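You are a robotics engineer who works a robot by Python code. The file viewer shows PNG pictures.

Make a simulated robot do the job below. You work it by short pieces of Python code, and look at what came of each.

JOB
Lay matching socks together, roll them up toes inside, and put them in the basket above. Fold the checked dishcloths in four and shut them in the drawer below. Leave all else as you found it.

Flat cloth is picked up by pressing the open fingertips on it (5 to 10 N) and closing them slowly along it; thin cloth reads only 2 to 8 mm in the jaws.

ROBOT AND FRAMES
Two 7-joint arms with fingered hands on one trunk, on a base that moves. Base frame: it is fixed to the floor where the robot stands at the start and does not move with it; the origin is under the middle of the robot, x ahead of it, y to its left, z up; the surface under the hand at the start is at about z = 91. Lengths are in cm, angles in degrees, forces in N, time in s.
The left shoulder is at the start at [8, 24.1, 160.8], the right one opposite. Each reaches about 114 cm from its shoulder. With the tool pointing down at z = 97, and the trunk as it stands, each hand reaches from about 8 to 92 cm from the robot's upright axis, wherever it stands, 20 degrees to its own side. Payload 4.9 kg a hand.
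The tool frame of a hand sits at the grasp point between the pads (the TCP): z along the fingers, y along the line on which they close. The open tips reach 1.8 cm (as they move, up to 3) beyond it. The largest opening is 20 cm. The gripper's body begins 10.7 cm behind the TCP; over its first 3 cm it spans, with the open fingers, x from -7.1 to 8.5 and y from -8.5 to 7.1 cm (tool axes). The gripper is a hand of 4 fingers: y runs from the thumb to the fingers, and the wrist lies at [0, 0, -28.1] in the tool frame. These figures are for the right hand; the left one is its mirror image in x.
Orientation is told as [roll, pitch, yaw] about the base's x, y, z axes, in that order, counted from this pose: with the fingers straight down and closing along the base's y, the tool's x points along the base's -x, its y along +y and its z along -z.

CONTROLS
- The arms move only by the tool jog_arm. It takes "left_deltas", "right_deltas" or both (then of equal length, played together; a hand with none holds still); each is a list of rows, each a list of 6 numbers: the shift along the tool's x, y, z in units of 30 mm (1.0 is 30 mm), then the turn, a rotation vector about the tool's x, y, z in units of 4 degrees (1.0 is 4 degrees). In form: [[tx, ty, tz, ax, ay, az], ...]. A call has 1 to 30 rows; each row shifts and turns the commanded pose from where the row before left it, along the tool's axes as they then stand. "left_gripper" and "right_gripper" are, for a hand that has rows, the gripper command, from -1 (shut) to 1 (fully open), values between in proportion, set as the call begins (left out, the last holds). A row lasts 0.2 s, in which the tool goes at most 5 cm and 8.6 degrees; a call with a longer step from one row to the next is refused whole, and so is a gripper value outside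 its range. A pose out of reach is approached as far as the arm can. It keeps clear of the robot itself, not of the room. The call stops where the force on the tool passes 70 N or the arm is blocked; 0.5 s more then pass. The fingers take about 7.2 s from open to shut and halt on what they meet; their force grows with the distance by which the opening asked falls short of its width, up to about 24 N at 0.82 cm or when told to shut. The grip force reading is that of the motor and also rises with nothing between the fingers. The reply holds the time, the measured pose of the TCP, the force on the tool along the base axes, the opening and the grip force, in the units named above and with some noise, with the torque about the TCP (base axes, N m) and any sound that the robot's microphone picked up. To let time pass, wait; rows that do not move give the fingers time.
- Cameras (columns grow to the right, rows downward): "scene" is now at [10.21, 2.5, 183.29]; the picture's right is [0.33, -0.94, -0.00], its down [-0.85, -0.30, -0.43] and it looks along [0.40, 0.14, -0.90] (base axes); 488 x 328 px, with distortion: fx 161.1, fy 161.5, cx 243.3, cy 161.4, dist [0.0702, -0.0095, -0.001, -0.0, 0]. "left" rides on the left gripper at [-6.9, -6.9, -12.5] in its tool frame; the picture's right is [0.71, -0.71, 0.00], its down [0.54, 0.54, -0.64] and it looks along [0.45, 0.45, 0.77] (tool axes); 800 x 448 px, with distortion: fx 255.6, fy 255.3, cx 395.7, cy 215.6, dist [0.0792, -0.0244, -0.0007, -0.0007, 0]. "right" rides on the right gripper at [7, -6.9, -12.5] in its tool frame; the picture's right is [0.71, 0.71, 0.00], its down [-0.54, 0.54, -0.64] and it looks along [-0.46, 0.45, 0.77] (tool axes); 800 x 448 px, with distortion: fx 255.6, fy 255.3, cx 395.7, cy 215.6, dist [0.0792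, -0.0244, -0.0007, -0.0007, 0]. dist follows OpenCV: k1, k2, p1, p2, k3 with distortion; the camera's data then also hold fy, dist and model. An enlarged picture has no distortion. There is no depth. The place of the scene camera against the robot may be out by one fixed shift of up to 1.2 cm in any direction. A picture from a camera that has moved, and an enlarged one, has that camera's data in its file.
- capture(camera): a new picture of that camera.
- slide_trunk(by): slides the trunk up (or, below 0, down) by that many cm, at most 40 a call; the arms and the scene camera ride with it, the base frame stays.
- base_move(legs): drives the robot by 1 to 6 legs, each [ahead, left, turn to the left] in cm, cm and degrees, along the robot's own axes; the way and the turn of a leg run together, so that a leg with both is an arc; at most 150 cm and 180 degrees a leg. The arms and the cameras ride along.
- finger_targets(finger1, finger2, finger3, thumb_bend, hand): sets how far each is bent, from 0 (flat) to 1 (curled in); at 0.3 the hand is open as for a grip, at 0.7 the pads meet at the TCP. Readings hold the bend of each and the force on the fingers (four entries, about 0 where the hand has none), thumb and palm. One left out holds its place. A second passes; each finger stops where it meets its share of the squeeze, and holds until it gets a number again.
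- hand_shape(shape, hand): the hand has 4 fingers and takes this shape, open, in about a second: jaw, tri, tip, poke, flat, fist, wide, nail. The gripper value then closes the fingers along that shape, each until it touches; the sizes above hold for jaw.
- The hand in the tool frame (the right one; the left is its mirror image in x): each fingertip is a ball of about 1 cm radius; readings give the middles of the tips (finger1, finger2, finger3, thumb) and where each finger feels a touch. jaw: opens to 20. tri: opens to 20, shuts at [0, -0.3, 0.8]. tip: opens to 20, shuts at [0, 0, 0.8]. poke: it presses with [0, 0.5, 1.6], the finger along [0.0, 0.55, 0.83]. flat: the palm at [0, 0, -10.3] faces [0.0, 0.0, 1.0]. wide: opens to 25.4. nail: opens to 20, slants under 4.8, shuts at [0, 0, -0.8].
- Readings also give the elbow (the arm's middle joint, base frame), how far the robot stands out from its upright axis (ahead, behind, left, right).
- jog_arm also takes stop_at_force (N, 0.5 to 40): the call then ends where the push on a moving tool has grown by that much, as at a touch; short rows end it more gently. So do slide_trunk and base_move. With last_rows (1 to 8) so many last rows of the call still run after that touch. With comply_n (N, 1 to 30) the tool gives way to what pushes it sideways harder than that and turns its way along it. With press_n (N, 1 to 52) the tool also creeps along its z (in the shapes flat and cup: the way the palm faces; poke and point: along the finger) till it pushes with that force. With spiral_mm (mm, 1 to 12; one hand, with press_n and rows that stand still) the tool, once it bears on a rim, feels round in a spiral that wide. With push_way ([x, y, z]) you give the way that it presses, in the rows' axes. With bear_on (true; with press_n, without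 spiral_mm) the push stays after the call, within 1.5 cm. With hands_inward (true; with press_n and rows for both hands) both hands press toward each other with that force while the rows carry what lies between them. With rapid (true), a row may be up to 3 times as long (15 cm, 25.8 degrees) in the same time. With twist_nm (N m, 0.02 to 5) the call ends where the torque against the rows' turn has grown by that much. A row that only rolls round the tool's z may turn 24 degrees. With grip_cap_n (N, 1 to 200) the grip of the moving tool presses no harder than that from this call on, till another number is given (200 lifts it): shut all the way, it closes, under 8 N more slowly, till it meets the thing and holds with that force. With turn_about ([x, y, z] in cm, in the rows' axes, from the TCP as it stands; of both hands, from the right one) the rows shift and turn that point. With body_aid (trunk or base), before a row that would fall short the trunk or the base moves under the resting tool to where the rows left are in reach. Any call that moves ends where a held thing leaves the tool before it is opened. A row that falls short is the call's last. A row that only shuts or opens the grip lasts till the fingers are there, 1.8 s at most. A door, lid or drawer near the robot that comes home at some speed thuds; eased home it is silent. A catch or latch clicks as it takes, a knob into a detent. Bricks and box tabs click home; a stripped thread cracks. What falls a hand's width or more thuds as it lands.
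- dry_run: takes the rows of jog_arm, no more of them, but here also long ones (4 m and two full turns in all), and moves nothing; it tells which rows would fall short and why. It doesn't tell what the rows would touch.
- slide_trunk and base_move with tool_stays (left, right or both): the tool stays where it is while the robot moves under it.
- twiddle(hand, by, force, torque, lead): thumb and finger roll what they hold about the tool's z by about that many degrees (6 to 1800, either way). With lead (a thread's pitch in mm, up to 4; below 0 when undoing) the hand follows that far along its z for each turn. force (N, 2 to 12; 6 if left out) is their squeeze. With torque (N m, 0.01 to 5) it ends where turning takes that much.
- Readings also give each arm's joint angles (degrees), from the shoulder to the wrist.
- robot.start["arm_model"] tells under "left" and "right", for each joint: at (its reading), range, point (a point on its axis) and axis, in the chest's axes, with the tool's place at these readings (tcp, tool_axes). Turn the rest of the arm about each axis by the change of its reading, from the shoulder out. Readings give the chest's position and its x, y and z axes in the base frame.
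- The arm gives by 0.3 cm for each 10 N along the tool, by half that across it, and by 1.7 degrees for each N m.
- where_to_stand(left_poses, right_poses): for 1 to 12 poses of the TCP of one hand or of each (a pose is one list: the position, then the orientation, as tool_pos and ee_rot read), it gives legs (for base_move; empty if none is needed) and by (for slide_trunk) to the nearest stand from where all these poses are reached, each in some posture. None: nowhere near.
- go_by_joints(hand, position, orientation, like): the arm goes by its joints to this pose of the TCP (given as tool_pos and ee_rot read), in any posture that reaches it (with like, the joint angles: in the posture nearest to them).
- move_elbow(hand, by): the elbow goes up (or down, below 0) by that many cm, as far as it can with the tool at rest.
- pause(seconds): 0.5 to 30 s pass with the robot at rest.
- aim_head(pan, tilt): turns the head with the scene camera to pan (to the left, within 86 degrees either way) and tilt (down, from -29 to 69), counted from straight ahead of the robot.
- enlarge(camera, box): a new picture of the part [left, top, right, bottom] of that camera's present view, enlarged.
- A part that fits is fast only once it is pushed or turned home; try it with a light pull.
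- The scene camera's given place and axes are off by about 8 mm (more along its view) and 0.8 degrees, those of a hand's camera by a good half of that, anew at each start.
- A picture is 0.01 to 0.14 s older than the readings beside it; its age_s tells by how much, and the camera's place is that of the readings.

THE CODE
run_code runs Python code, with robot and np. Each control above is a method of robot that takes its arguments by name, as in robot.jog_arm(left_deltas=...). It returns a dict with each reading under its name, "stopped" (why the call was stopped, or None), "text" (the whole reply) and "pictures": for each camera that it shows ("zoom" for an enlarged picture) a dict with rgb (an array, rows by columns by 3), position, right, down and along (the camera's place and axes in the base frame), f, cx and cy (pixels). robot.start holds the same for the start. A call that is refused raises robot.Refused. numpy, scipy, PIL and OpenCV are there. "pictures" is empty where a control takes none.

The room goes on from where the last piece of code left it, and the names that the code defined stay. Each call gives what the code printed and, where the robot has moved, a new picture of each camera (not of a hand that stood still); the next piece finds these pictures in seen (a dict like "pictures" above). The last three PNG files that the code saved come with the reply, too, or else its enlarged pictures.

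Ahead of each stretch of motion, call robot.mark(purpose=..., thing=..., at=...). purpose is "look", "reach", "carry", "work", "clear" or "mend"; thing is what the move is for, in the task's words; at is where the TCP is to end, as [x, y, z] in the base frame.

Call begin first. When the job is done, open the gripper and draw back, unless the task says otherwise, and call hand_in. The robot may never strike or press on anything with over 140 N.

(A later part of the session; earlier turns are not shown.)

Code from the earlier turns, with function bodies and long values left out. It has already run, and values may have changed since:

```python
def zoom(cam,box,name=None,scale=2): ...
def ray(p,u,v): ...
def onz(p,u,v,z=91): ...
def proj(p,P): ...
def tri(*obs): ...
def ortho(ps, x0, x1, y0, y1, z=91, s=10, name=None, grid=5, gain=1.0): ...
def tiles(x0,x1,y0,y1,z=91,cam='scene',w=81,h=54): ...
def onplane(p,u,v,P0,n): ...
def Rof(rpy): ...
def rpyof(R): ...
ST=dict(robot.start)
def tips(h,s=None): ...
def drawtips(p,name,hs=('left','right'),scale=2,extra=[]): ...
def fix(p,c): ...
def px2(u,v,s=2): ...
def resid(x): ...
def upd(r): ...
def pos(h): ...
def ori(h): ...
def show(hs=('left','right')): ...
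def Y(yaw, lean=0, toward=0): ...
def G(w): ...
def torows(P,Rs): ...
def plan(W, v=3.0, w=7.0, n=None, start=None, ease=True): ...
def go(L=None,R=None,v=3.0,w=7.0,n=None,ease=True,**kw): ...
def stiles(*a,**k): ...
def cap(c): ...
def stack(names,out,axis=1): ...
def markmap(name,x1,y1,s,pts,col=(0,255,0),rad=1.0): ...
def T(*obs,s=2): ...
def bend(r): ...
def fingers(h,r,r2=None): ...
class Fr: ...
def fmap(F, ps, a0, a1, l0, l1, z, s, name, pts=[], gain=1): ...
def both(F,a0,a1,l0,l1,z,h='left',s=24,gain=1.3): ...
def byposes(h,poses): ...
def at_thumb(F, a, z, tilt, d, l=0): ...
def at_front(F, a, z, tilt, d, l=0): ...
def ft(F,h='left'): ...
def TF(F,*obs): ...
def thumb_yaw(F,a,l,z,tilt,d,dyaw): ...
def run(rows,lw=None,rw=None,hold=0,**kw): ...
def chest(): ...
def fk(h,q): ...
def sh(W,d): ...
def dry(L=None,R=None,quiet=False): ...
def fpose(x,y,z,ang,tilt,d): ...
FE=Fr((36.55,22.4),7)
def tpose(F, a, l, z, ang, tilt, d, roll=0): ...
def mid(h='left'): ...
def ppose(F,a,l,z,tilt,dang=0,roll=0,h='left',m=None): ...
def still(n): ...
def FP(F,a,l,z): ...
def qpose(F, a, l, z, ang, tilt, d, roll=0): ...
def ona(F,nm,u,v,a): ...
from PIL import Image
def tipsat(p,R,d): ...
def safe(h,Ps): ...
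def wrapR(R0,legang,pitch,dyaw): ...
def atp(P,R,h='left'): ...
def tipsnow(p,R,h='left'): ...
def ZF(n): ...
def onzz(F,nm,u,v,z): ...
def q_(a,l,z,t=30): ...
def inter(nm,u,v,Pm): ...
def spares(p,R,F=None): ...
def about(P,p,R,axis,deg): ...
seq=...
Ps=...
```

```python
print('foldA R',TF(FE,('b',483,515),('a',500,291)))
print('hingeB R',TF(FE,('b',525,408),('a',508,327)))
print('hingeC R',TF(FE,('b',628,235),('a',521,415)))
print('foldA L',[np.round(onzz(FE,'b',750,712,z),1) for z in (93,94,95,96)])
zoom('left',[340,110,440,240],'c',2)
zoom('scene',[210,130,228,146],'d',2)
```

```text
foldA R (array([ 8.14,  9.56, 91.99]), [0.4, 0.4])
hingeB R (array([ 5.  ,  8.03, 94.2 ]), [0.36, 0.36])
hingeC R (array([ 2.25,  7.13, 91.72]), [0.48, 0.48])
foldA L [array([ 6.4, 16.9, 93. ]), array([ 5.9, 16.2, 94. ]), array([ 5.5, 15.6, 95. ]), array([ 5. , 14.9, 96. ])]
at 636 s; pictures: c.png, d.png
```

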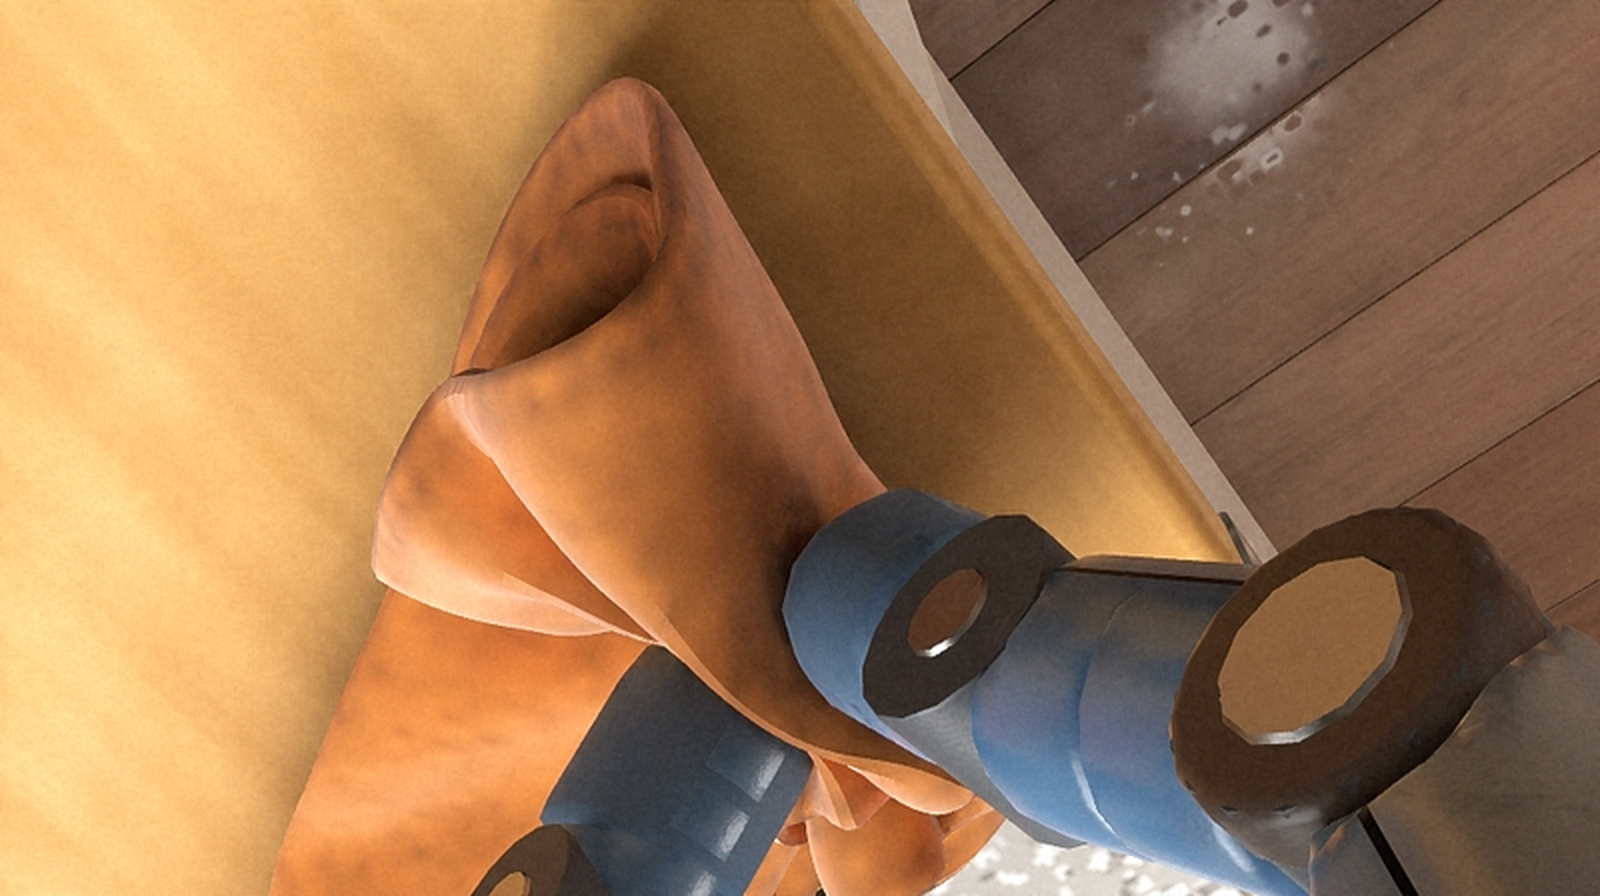

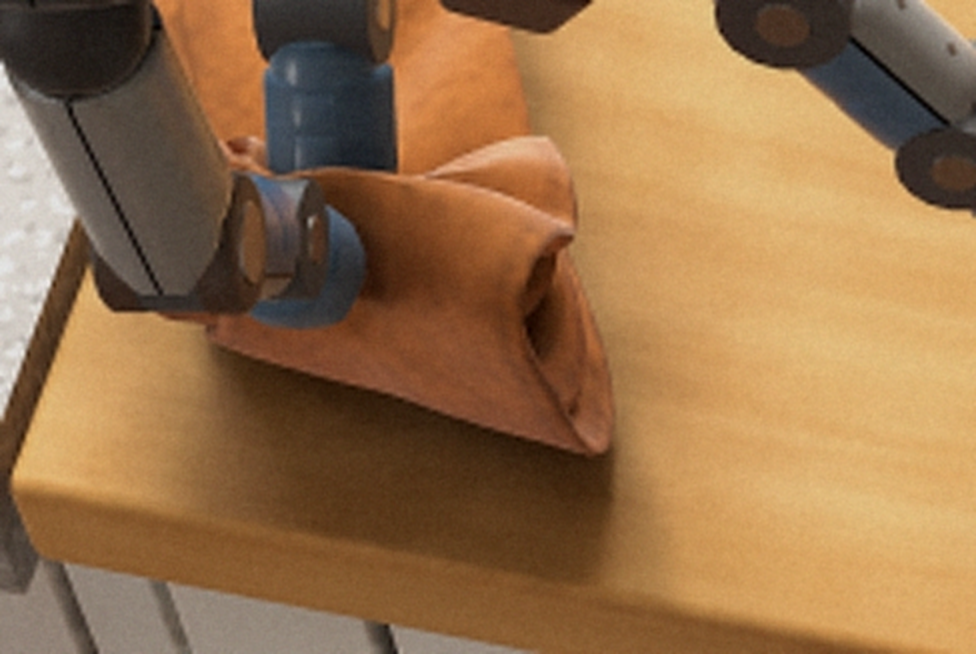

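```python
seq=[(3.8,11.85,96.5,14,10,-4),(4.2,11.95,96.6,21,12,-4),(4.6,12.05,96.6,28,14,-4),(5.0,12.15,96.5,35,16,-4),(5.6,12.3,96.3,41,18,-4),(6.3,12.5,95.9,44,19,-4),(7.0,12.7,95.4,44,20,-4)]
Ps=[ppose(FE,a,l,z,t,da,ro) for a,l,z,t,da,ro in seq]
if dry(L=Ps):
    r=run(safe('left',Ps))
    ft(FE); show(['left'])
    zoom('left',[290,60,530,290],'b',2)
    zoom('scene',[200,120,236,150],'a',2)
```

```text
every row is in reach
max step 0.8838122271735419 7.201589935559321
front,rear: [array([ 7.72, 12.77, 94.48]), array([ 6.25, 12.49, 96.43])]
t 637.5 stopped None
  left p [42.09, 36.0, 96.43] rpy [-44.3, -4.2, -63.2] F [0.5, -1.7, 2.6] w 11.65 g 0.0 ff [0.0, 0.0, 0.1, 0.0, 0.0, 0.0]
     j [51.7, 72.9, -112.1, 66.7, 114.9, -94.0, 38.5] elb [22.5, 54.9, 135.8] tips [[-13.09, -0.04, -0.15], [-0.1, 1.74, 1.05], [13.99, 0.05, -0.88], [-0.01, -0.69, 0.67]]
at 638 s; pictures: scene, left, b.png, a.png
```

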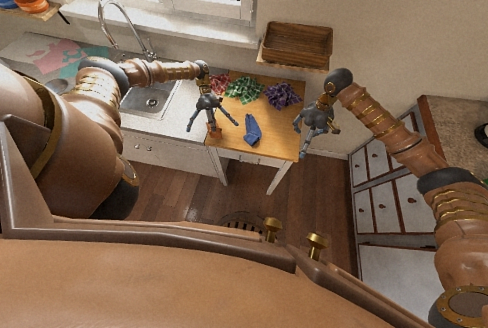

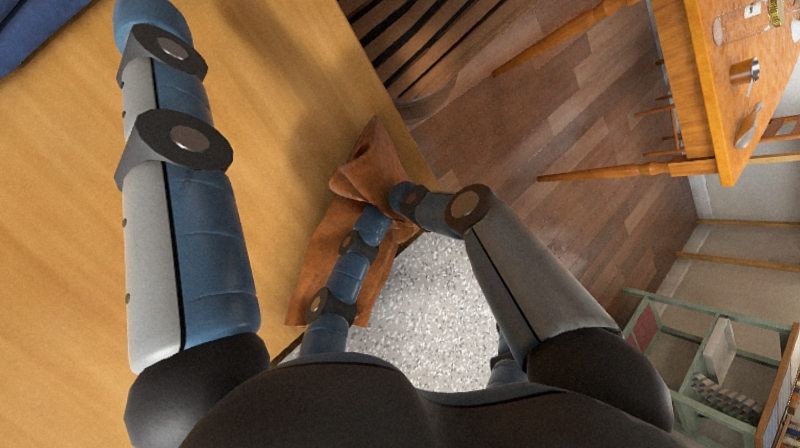

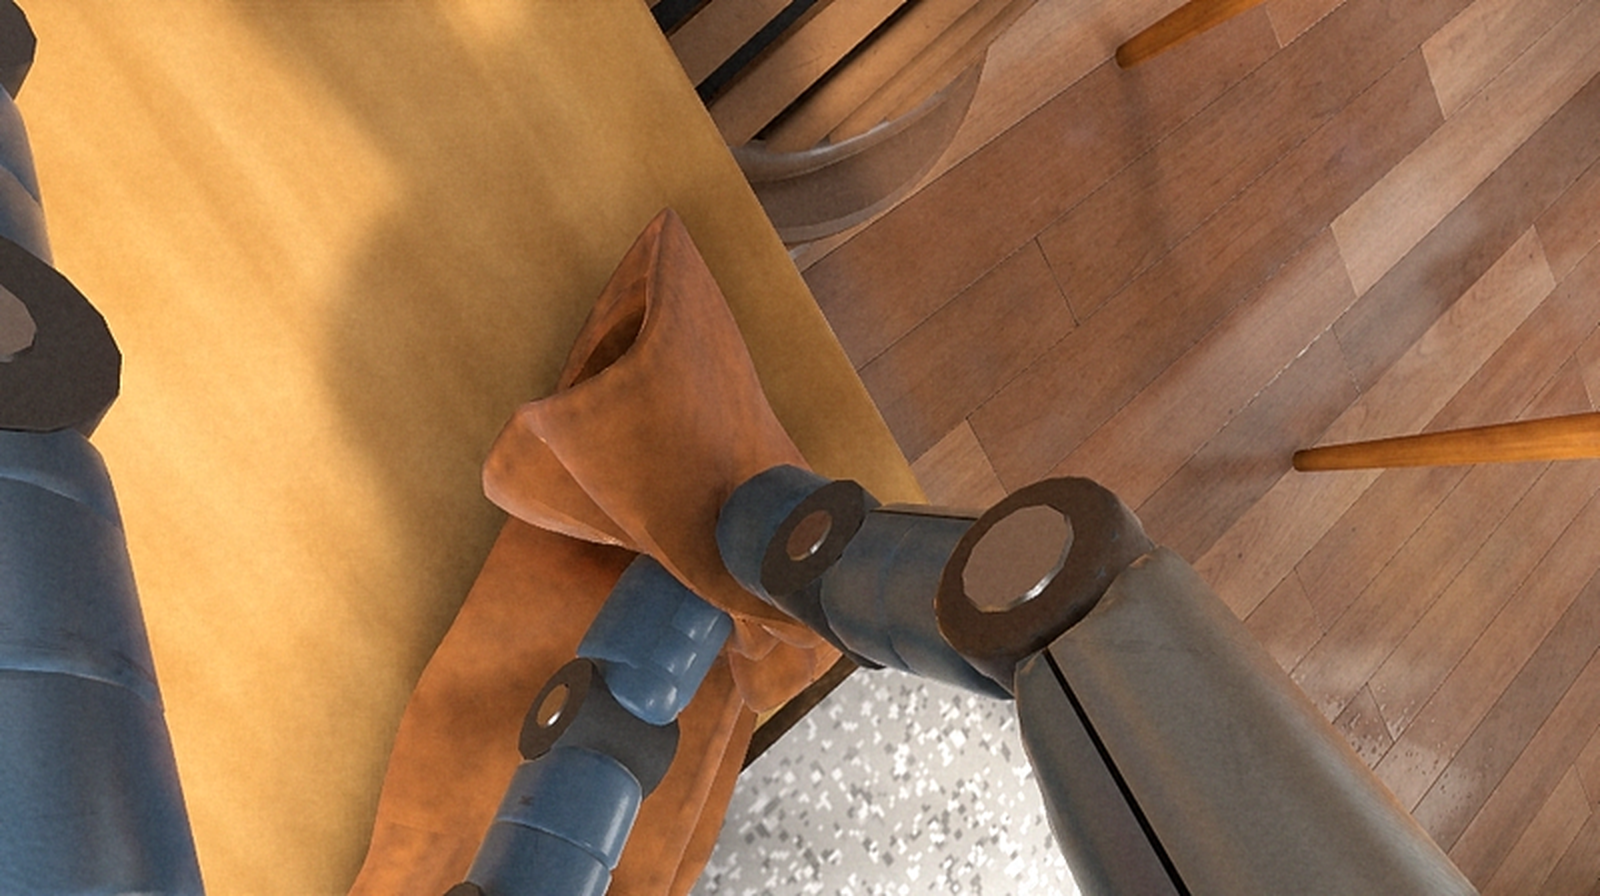

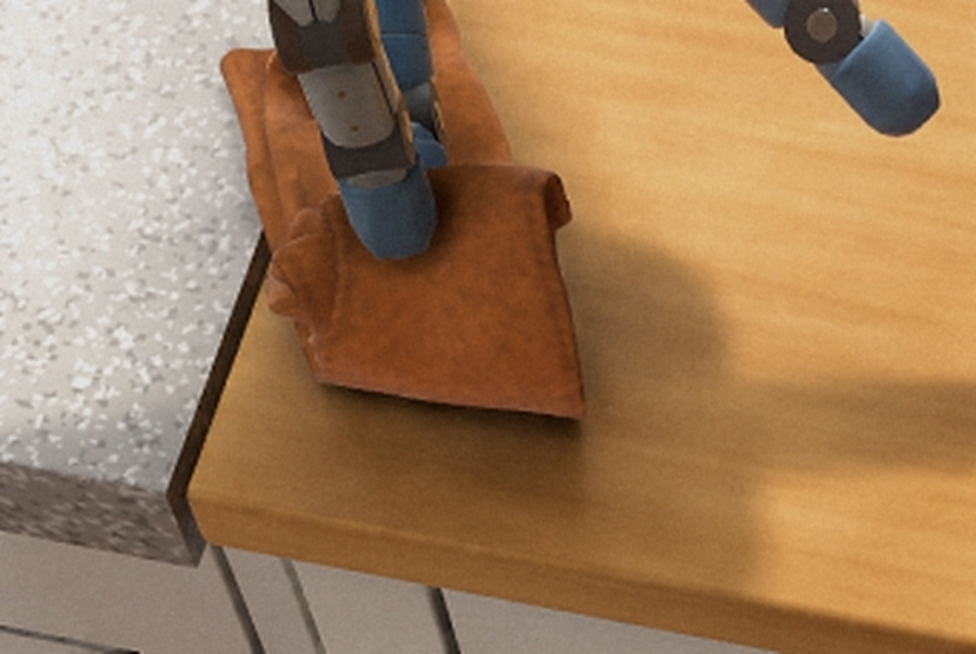

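```python
print('foldA R',TF(FE,('b',485,490),('a',570,214)))
print('hingeB R',TF(FE,('b',525,408),('a',555,176)))
print('hingeC R',TF(FE,('b',668,210),('a',583,417)))
print('hingeC L',onzz(FE,'a',318,382,91.7))
print('cuff R',onzz(FE,'a',228,55,91.5))
zoom('left',[340,110,440,240],'c',2)
cap('right'); 
pr=cap('right'); print(proj(pr,FP(FE,6,11,93)) if 'proj' in globals() else None)
```

```text
foldA R (array([ 9.22,  9.32, 92.98]), [0.52, 0.52])
hingeB R (array([ 8.51,  8.83, 95.75]), [0.17, 0.17])
hingeC R (array([ 3.3 ,  7.23, 92.82]), [0.36, 0.36])
hingeC L [ 3.61 14.28 91.7 ]
cuff R [13.41 19.84 91.5 ]
[652.59 297.61]
at 638 s; pictures: c.png
```

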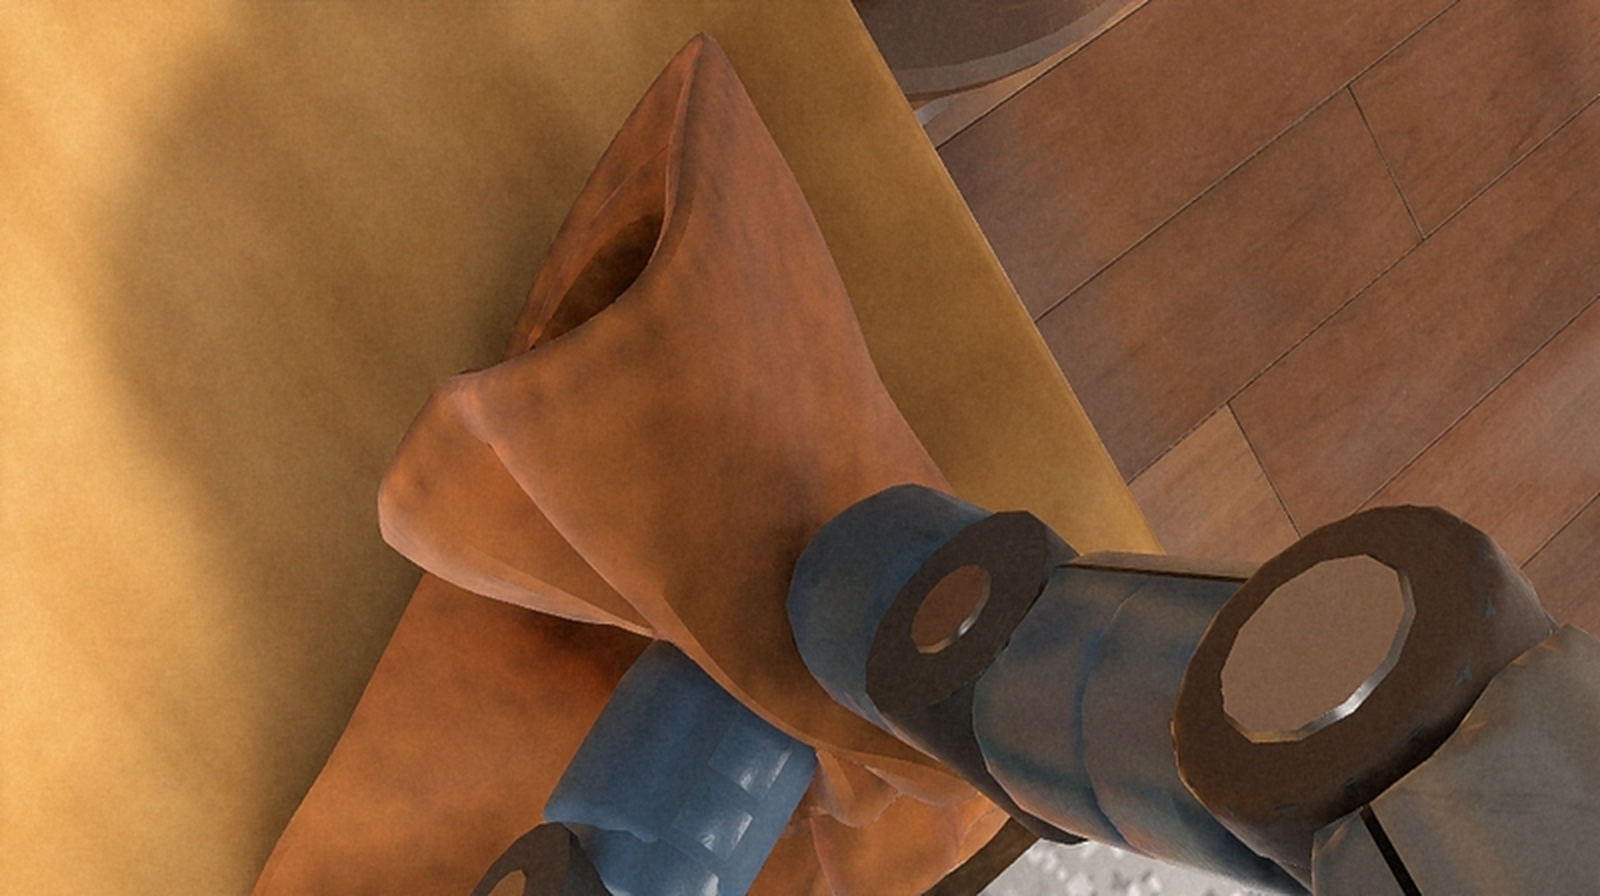

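```python
zoom('right',[600,260,720,340],'r',2)
Image.fromarray(cap('right')['rgb']).save('rr.png')
```

```text
at 638 s; pictures: r.png, rr.png
```

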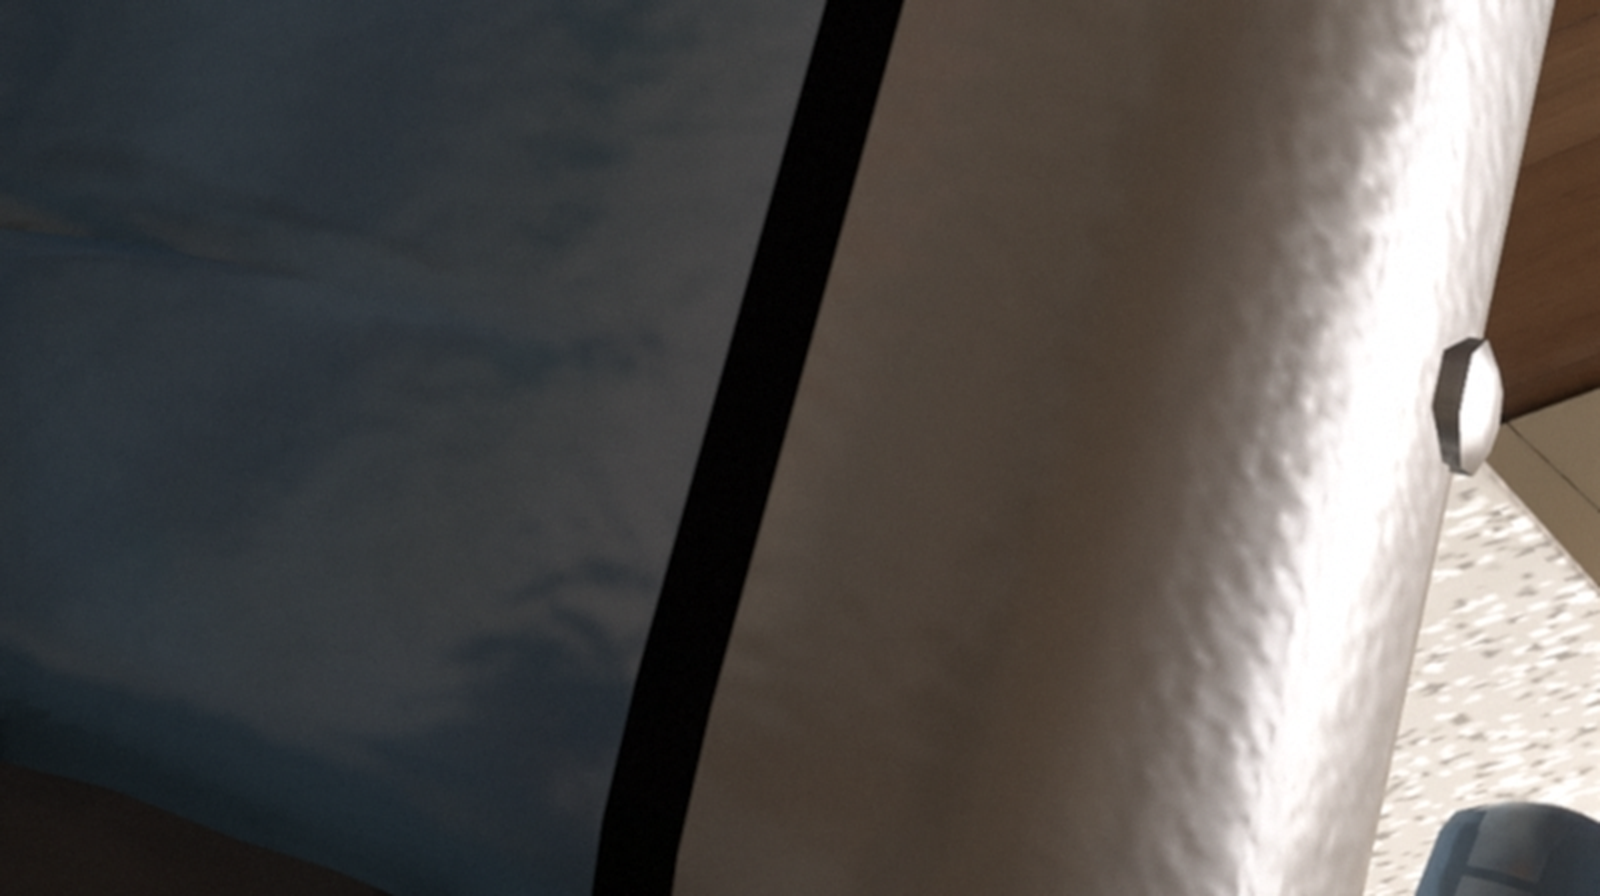

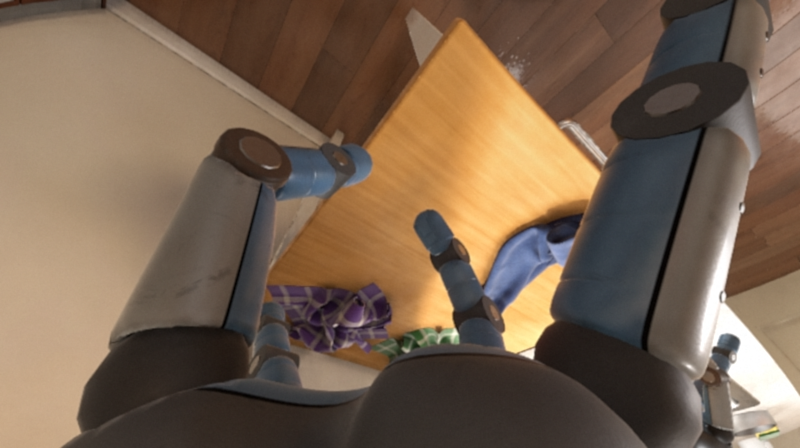

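```python
seq=[(7.5,12.9,95.05,45,20,-3),(8.1,13.15,94.75,45,20,-3),(8.7,13.4,94.5,45,20,-2),(9.3,13.65,94.3,44,20,-2)]
Ps=[ppose(FE,a,l,z,t,da,ro) for a,l,z,t,da,ro in seq]
if dry(L=Ps):
    r=run(safe('left',Ps))
    ft(FE); show(['left'])
    zoom('left',[290,60,530,290],'b',2)
    zoom('scene',[200,120,236,150],'a',2)
```

```text
every row is in reach
max step 0.7158910531638212 1.3972825282566677
front,rear: [array([10.07, 13.81, 93.39]), array([ 8.62, 13.44, 95.35])]
t 639.6 stopped None
  left p [44.32, 37.24, 95.35] rpy [-43.9, -1.8, -62.8] F [-0.9, -1.9, 3.4] w 11.82 g 0.0 ff [0.1, 0.1, 0.0, 0.0, 0.1, 0.0]
     j [47.7, 72.1, -111.6, 58.8, 114.2, -95.8, 36.5] elb [24.5, 52.6, 135.2] tips [[-13.33, -0.03, -0.22], [-0.1, 1.74, 1.05], [14.0, 0.01, -1.04], [-0.01, -0.69, 0.67]]
at 640 s; pictures: scene, left, b.png, a.png
```

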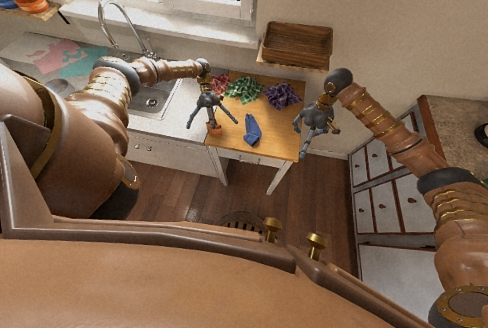

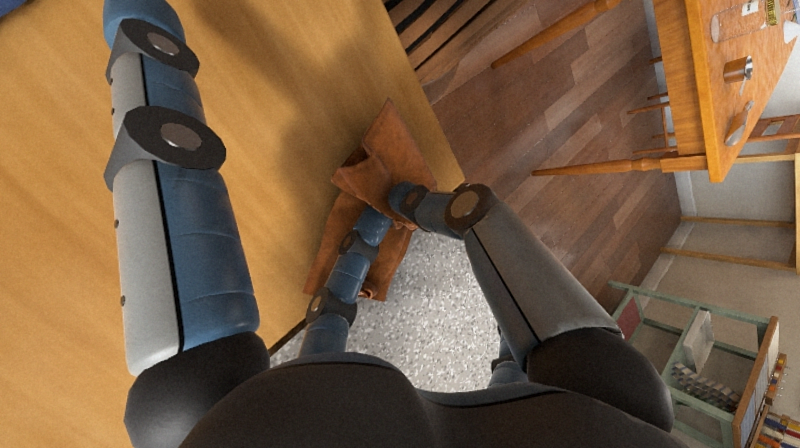

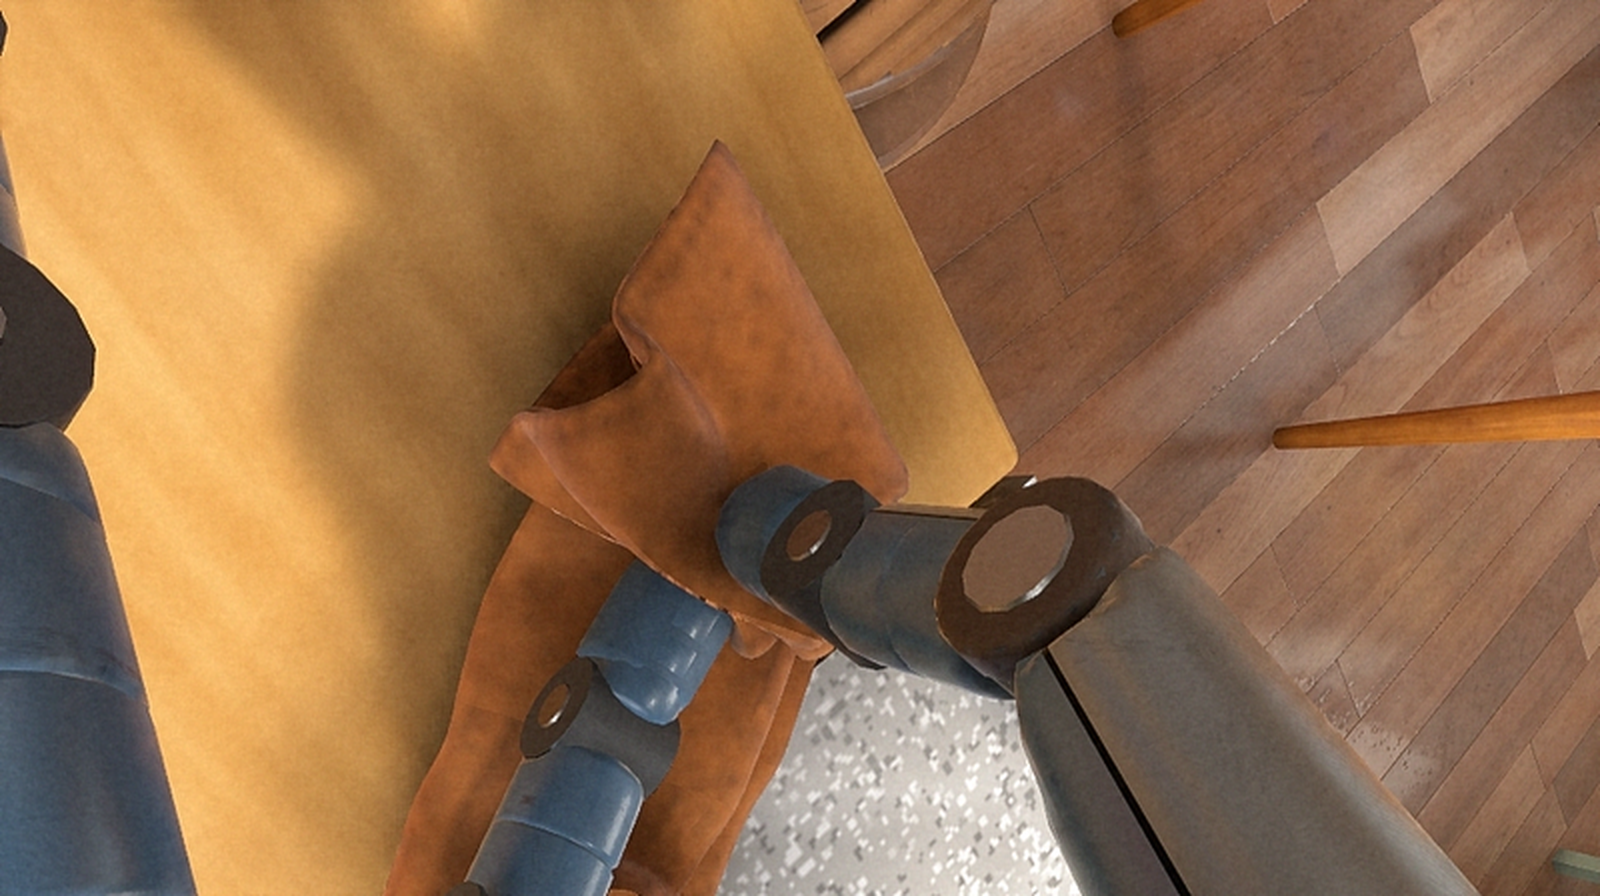

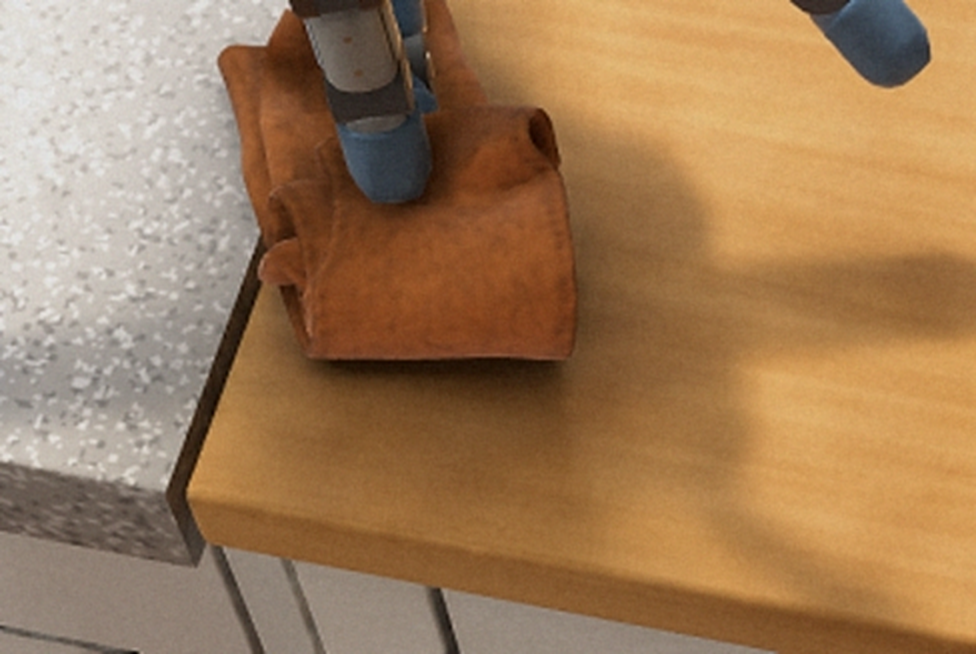

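```python
F0=FE.of(tips('left')[1]); hd=np.radians(24)
Ps=[]
for i in range(1,10):
    s=max(0,0.42*(i-1.5)); 
    m=np.array([0,min(max(1.74,0.9+0.27*i),2.9),1.0-0.03*i])
    Ps.append(ppose(FE,F0[0]+s*np.cos(hd),F0[1]+s*np.sin(hd),93.5+0.06*i,44-max(0,i-2)*4,20,-2,m=m))
if dry(L=Ps):
    robot.mark(purpose='clear',thing='orange sock roll',at=list(Ps[-1][0]))
    r=run(safe('left',Ps),lw=3.9,hold=1)
    ft(FE); show(['left'])
    zoom('left',[290,60,530,290],'b',2)
    zoom('scene',[200,120,236,150],'a',2)
```

```text
every row is in reach
max step 0.33180638940727303 4.000000000000012
front,rear: [array([12.88, 15.18, 93.98]), array([ 7.53, 13.24, 95.61])]
t 641.9 stopped None
  left p [45.16, 37.88, 95.53] rpy [-15.8, -1.7, -62.9] F [-0.7, -2.1, 0.3] w 3.99 g 0.0 ff [0.0, 0.0, 0.0, 0.1, 0.0, 0.0]
     j [59.5, 81.1, -116.6, 90.6, 95.3, -70.3, 56.3] elb [18.8, 60.0, 141.7] tips [[-14.56, 0.0, -1.28], [0.02, 2.92, 0.78], [14.58, -0.01, -1.33], [-0.01, -3.0, 0.77]]
at 642 s; pictures: scene, left, b.png, a.png
```

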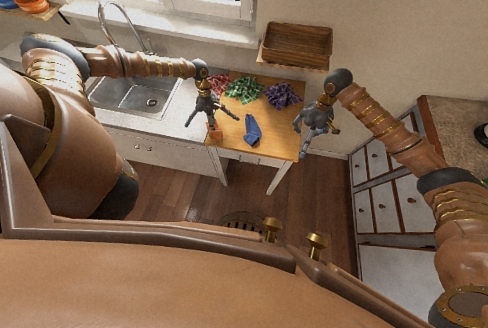

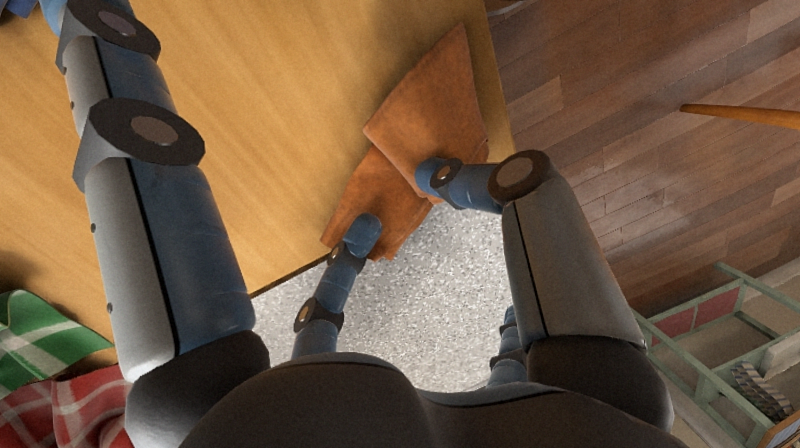

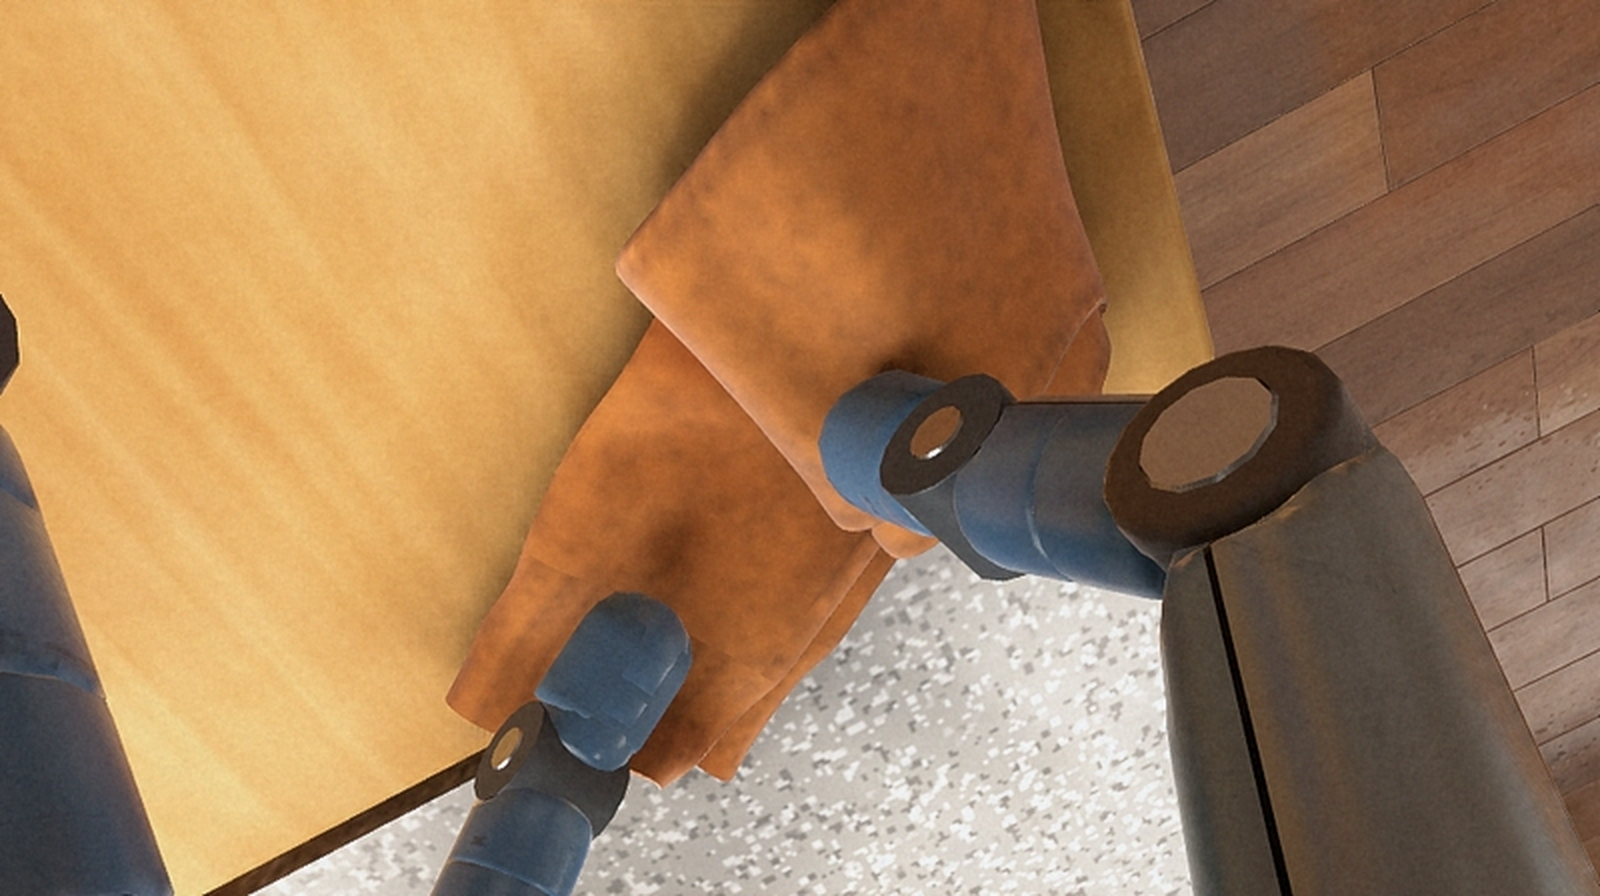

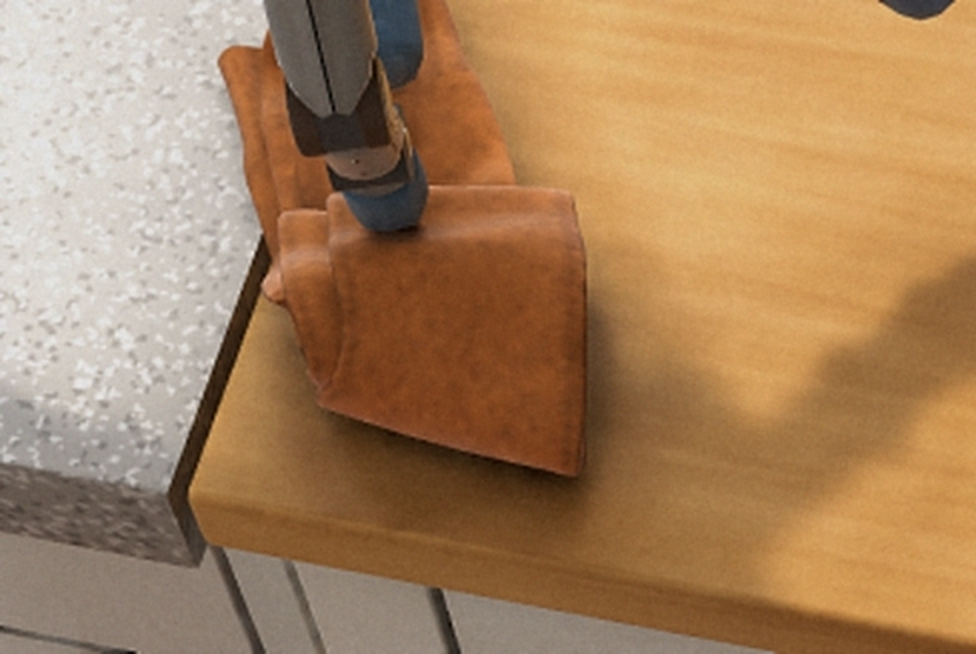

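```python
zoom('left',[340,0,540,230],'b',2)
both(FE,-2,22,2,24,93.0)
zoom('scene',[204,126,228,146],'a',2)
```

```text
at 642 s; pictures: b.png, o.png, a.png
```

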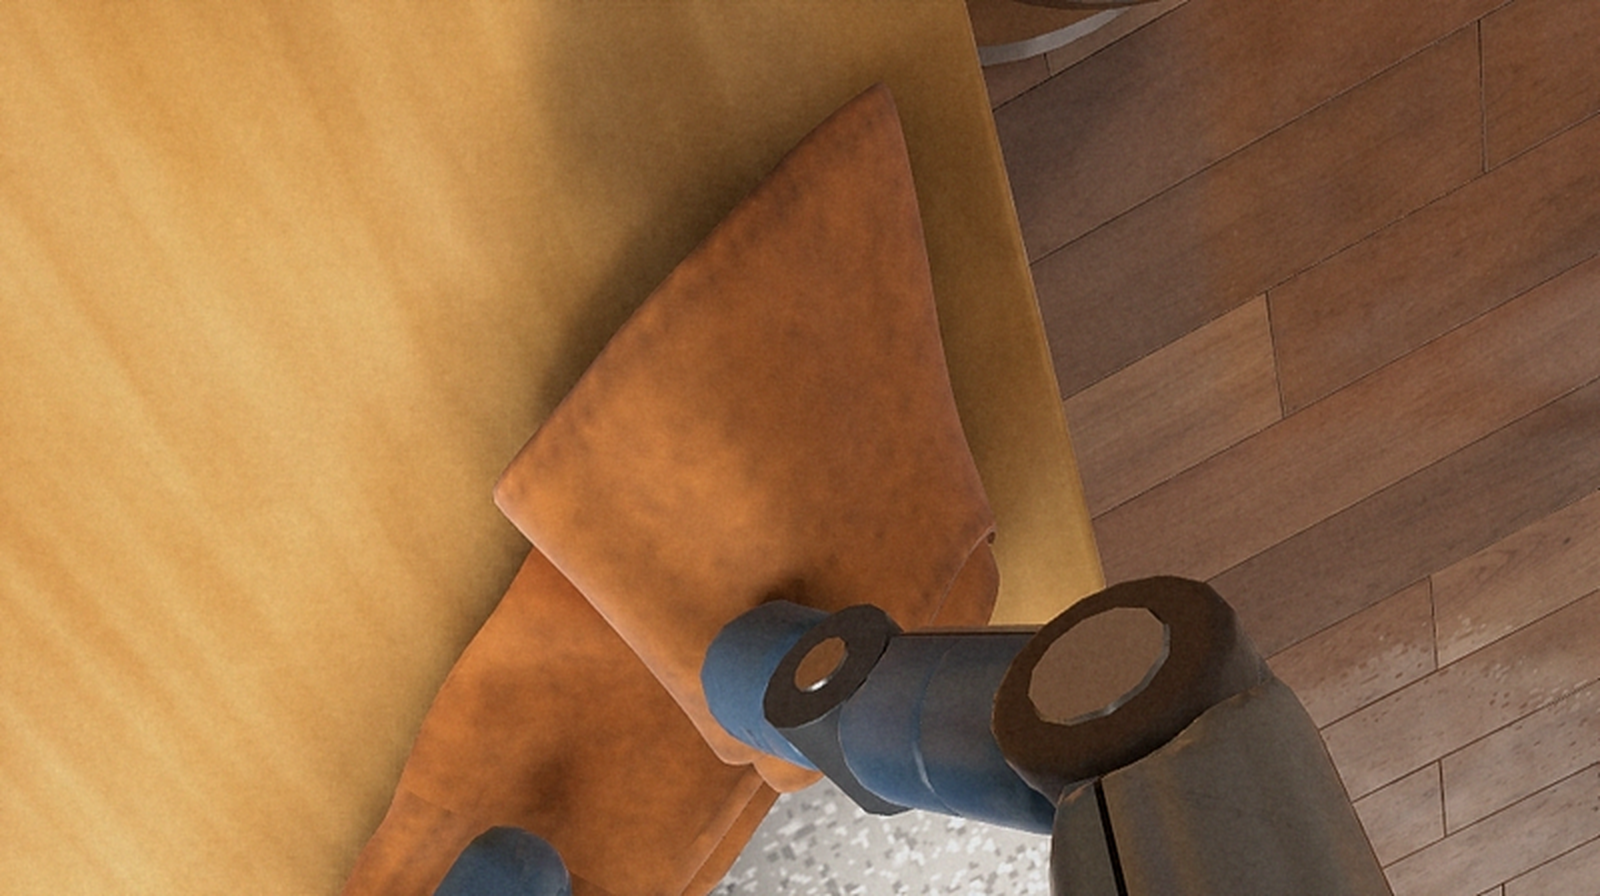

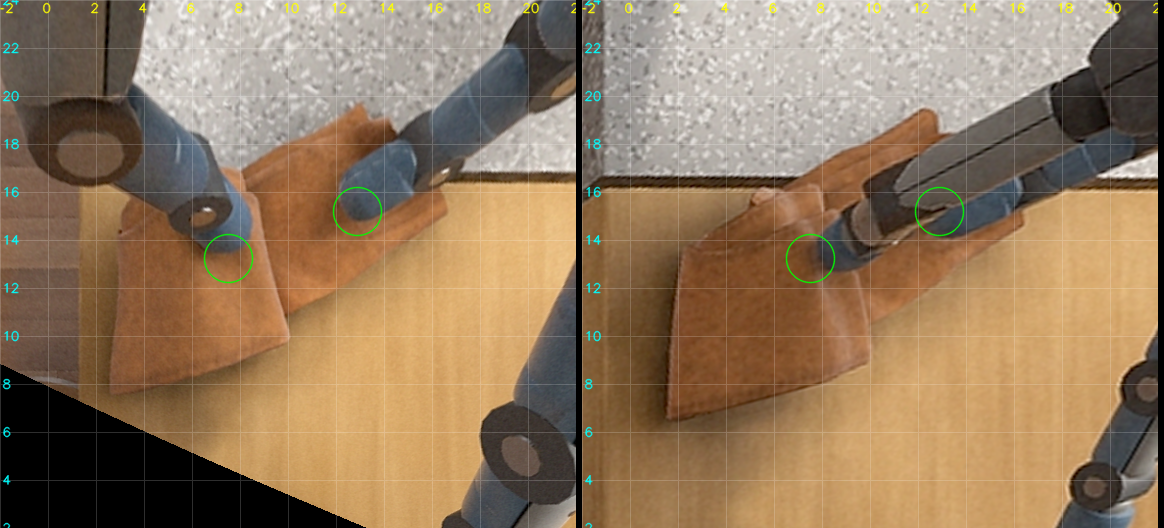

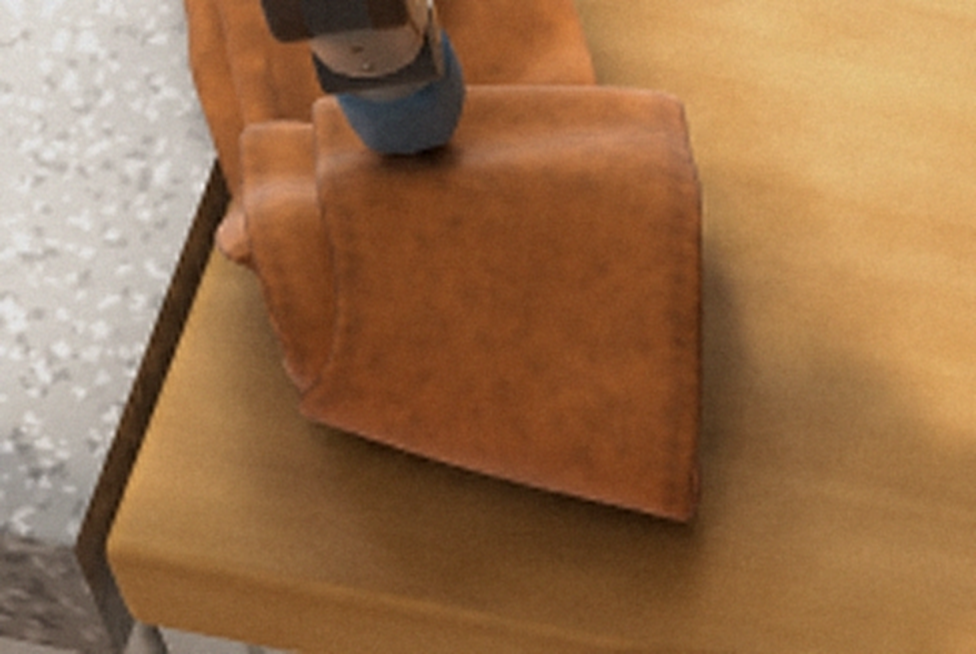

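```python
W=[qpose(FE,12.3,14.9,96.0,25,8,6.4,-2),qpose(FE,9.8,13.6,97.6,17,-8,7.6,-1),qpose(FE,6.0,11.5,97.6,7,-19,8.9,0),qpose(FE,5.5,11.2,96.0,5,-22,9.0,0),qpose(FE,5.6,11.25,94.9,5,-22,9.0,0),qpose(FE,6.2,11.4,93.9,5,-22,9.0,0),qpose(FE,6.7,11.55,93.15,5,-22,9.0,0)]
rows=plan({'left':W},1.3,7); print(len(rows['left']))
for i,(p,R) in enumerate(zip(*plan.poses['left'])):
    d=min(5.9+0.55*i,9.0); print(np.round(FE.of(p+R@np.array([0,-d/2,0.8])),1),np.round(FE.of(p+R@np.array([0,d/2,0.8])),1))
print(dry(L=W))
```

```text
15
[ 7.6 13.3 95.6] [12.9 15.2 94. ]
[ 7.2 13.2 95.8] [13.1 15.2 94.2]
[ 6.7 13.  96.4] [13.1 15.2 94.9]
[ 5.8 12.8 97. ] [12.9 15.1 95.9]
[ 4.5 12.6 97. ] [12.3 14.7 96.6]
[ 2.9 12.3 96.8] [11.4 14.2 97.2]
[ 1.5 12.1 96.4] [10.3 13.6 97.7]
[ 0.2 11.9 96.1] [ 9.  13.  97.9]
[-1.1 11.6 95.6] [ 7.6 12.3 97.9]
[-2.1 11.5 95. ] [ 6.4 11.7 97.7]
[-2.6 11.5 94.2] [ 5.8 11.4 97.3]
[-2.8 11.5 92.7] [ 5.5 11.2 96. ]
[-2.7 11.6 91.4] [ 5.6 11.3 94.8]
[-2.1 11.7 90.5] [ 6.2 11.4 93.9]
[-1.8 11.8 90. ] [ 6.6 11.5 93.3]
[-1.6 11.8 89.8] [ 6.7 11.6 93.2]
every row is in reach
True
at 642 s; pictures: scene
```

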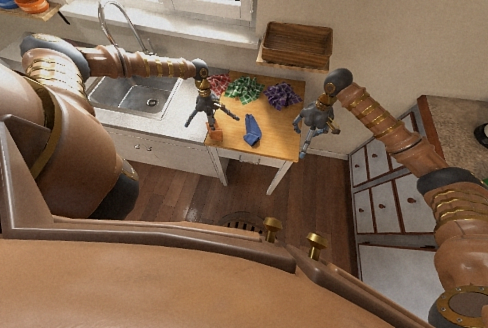

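```python
robot.mark(purpose='reach',thing='orange sock roll',at=list(W[-1][0]))
r=go(L=W[:4],v=1.5,lw=7.1)
zoom('left',[290,60,530,290],'c',2)
r=go(L=W[4:],v=1.0,hold=2,ease=False)
ft(FE); show(['left'])
zoom('left',[290,60,530,290],'b',2)
zoom('scene',[200,120,236,150],'a',2)
```

```text
front,rear: [array([ 6.63, 11.57, 93.34]), array([-1.67, 11.94, 89.89])]
t 645.9 stopped None
  left p [37.29, 34.34, 92.32] rpy [22.1, -0.2, -85.0] F [-1.0, -1.4, 3.2] w 7.18 g 0.1 ff [0.0, 0.0, 0.0, 0.0, 0.0, 0.0]
     j [72.8, 79.5, -134.3, 125.4, 27.1, -58.0, 83.8] elb [9.0, 64.7, 139.5] tips [[-14.56, 0.0, -1.28], [-0.04, 4.5, 0.73], [14.58, -0.01, -1.33], [0.05, -4.49, 0.8]]
at 646 s; pictures: scene, left, c.png, b.png, a.png
```

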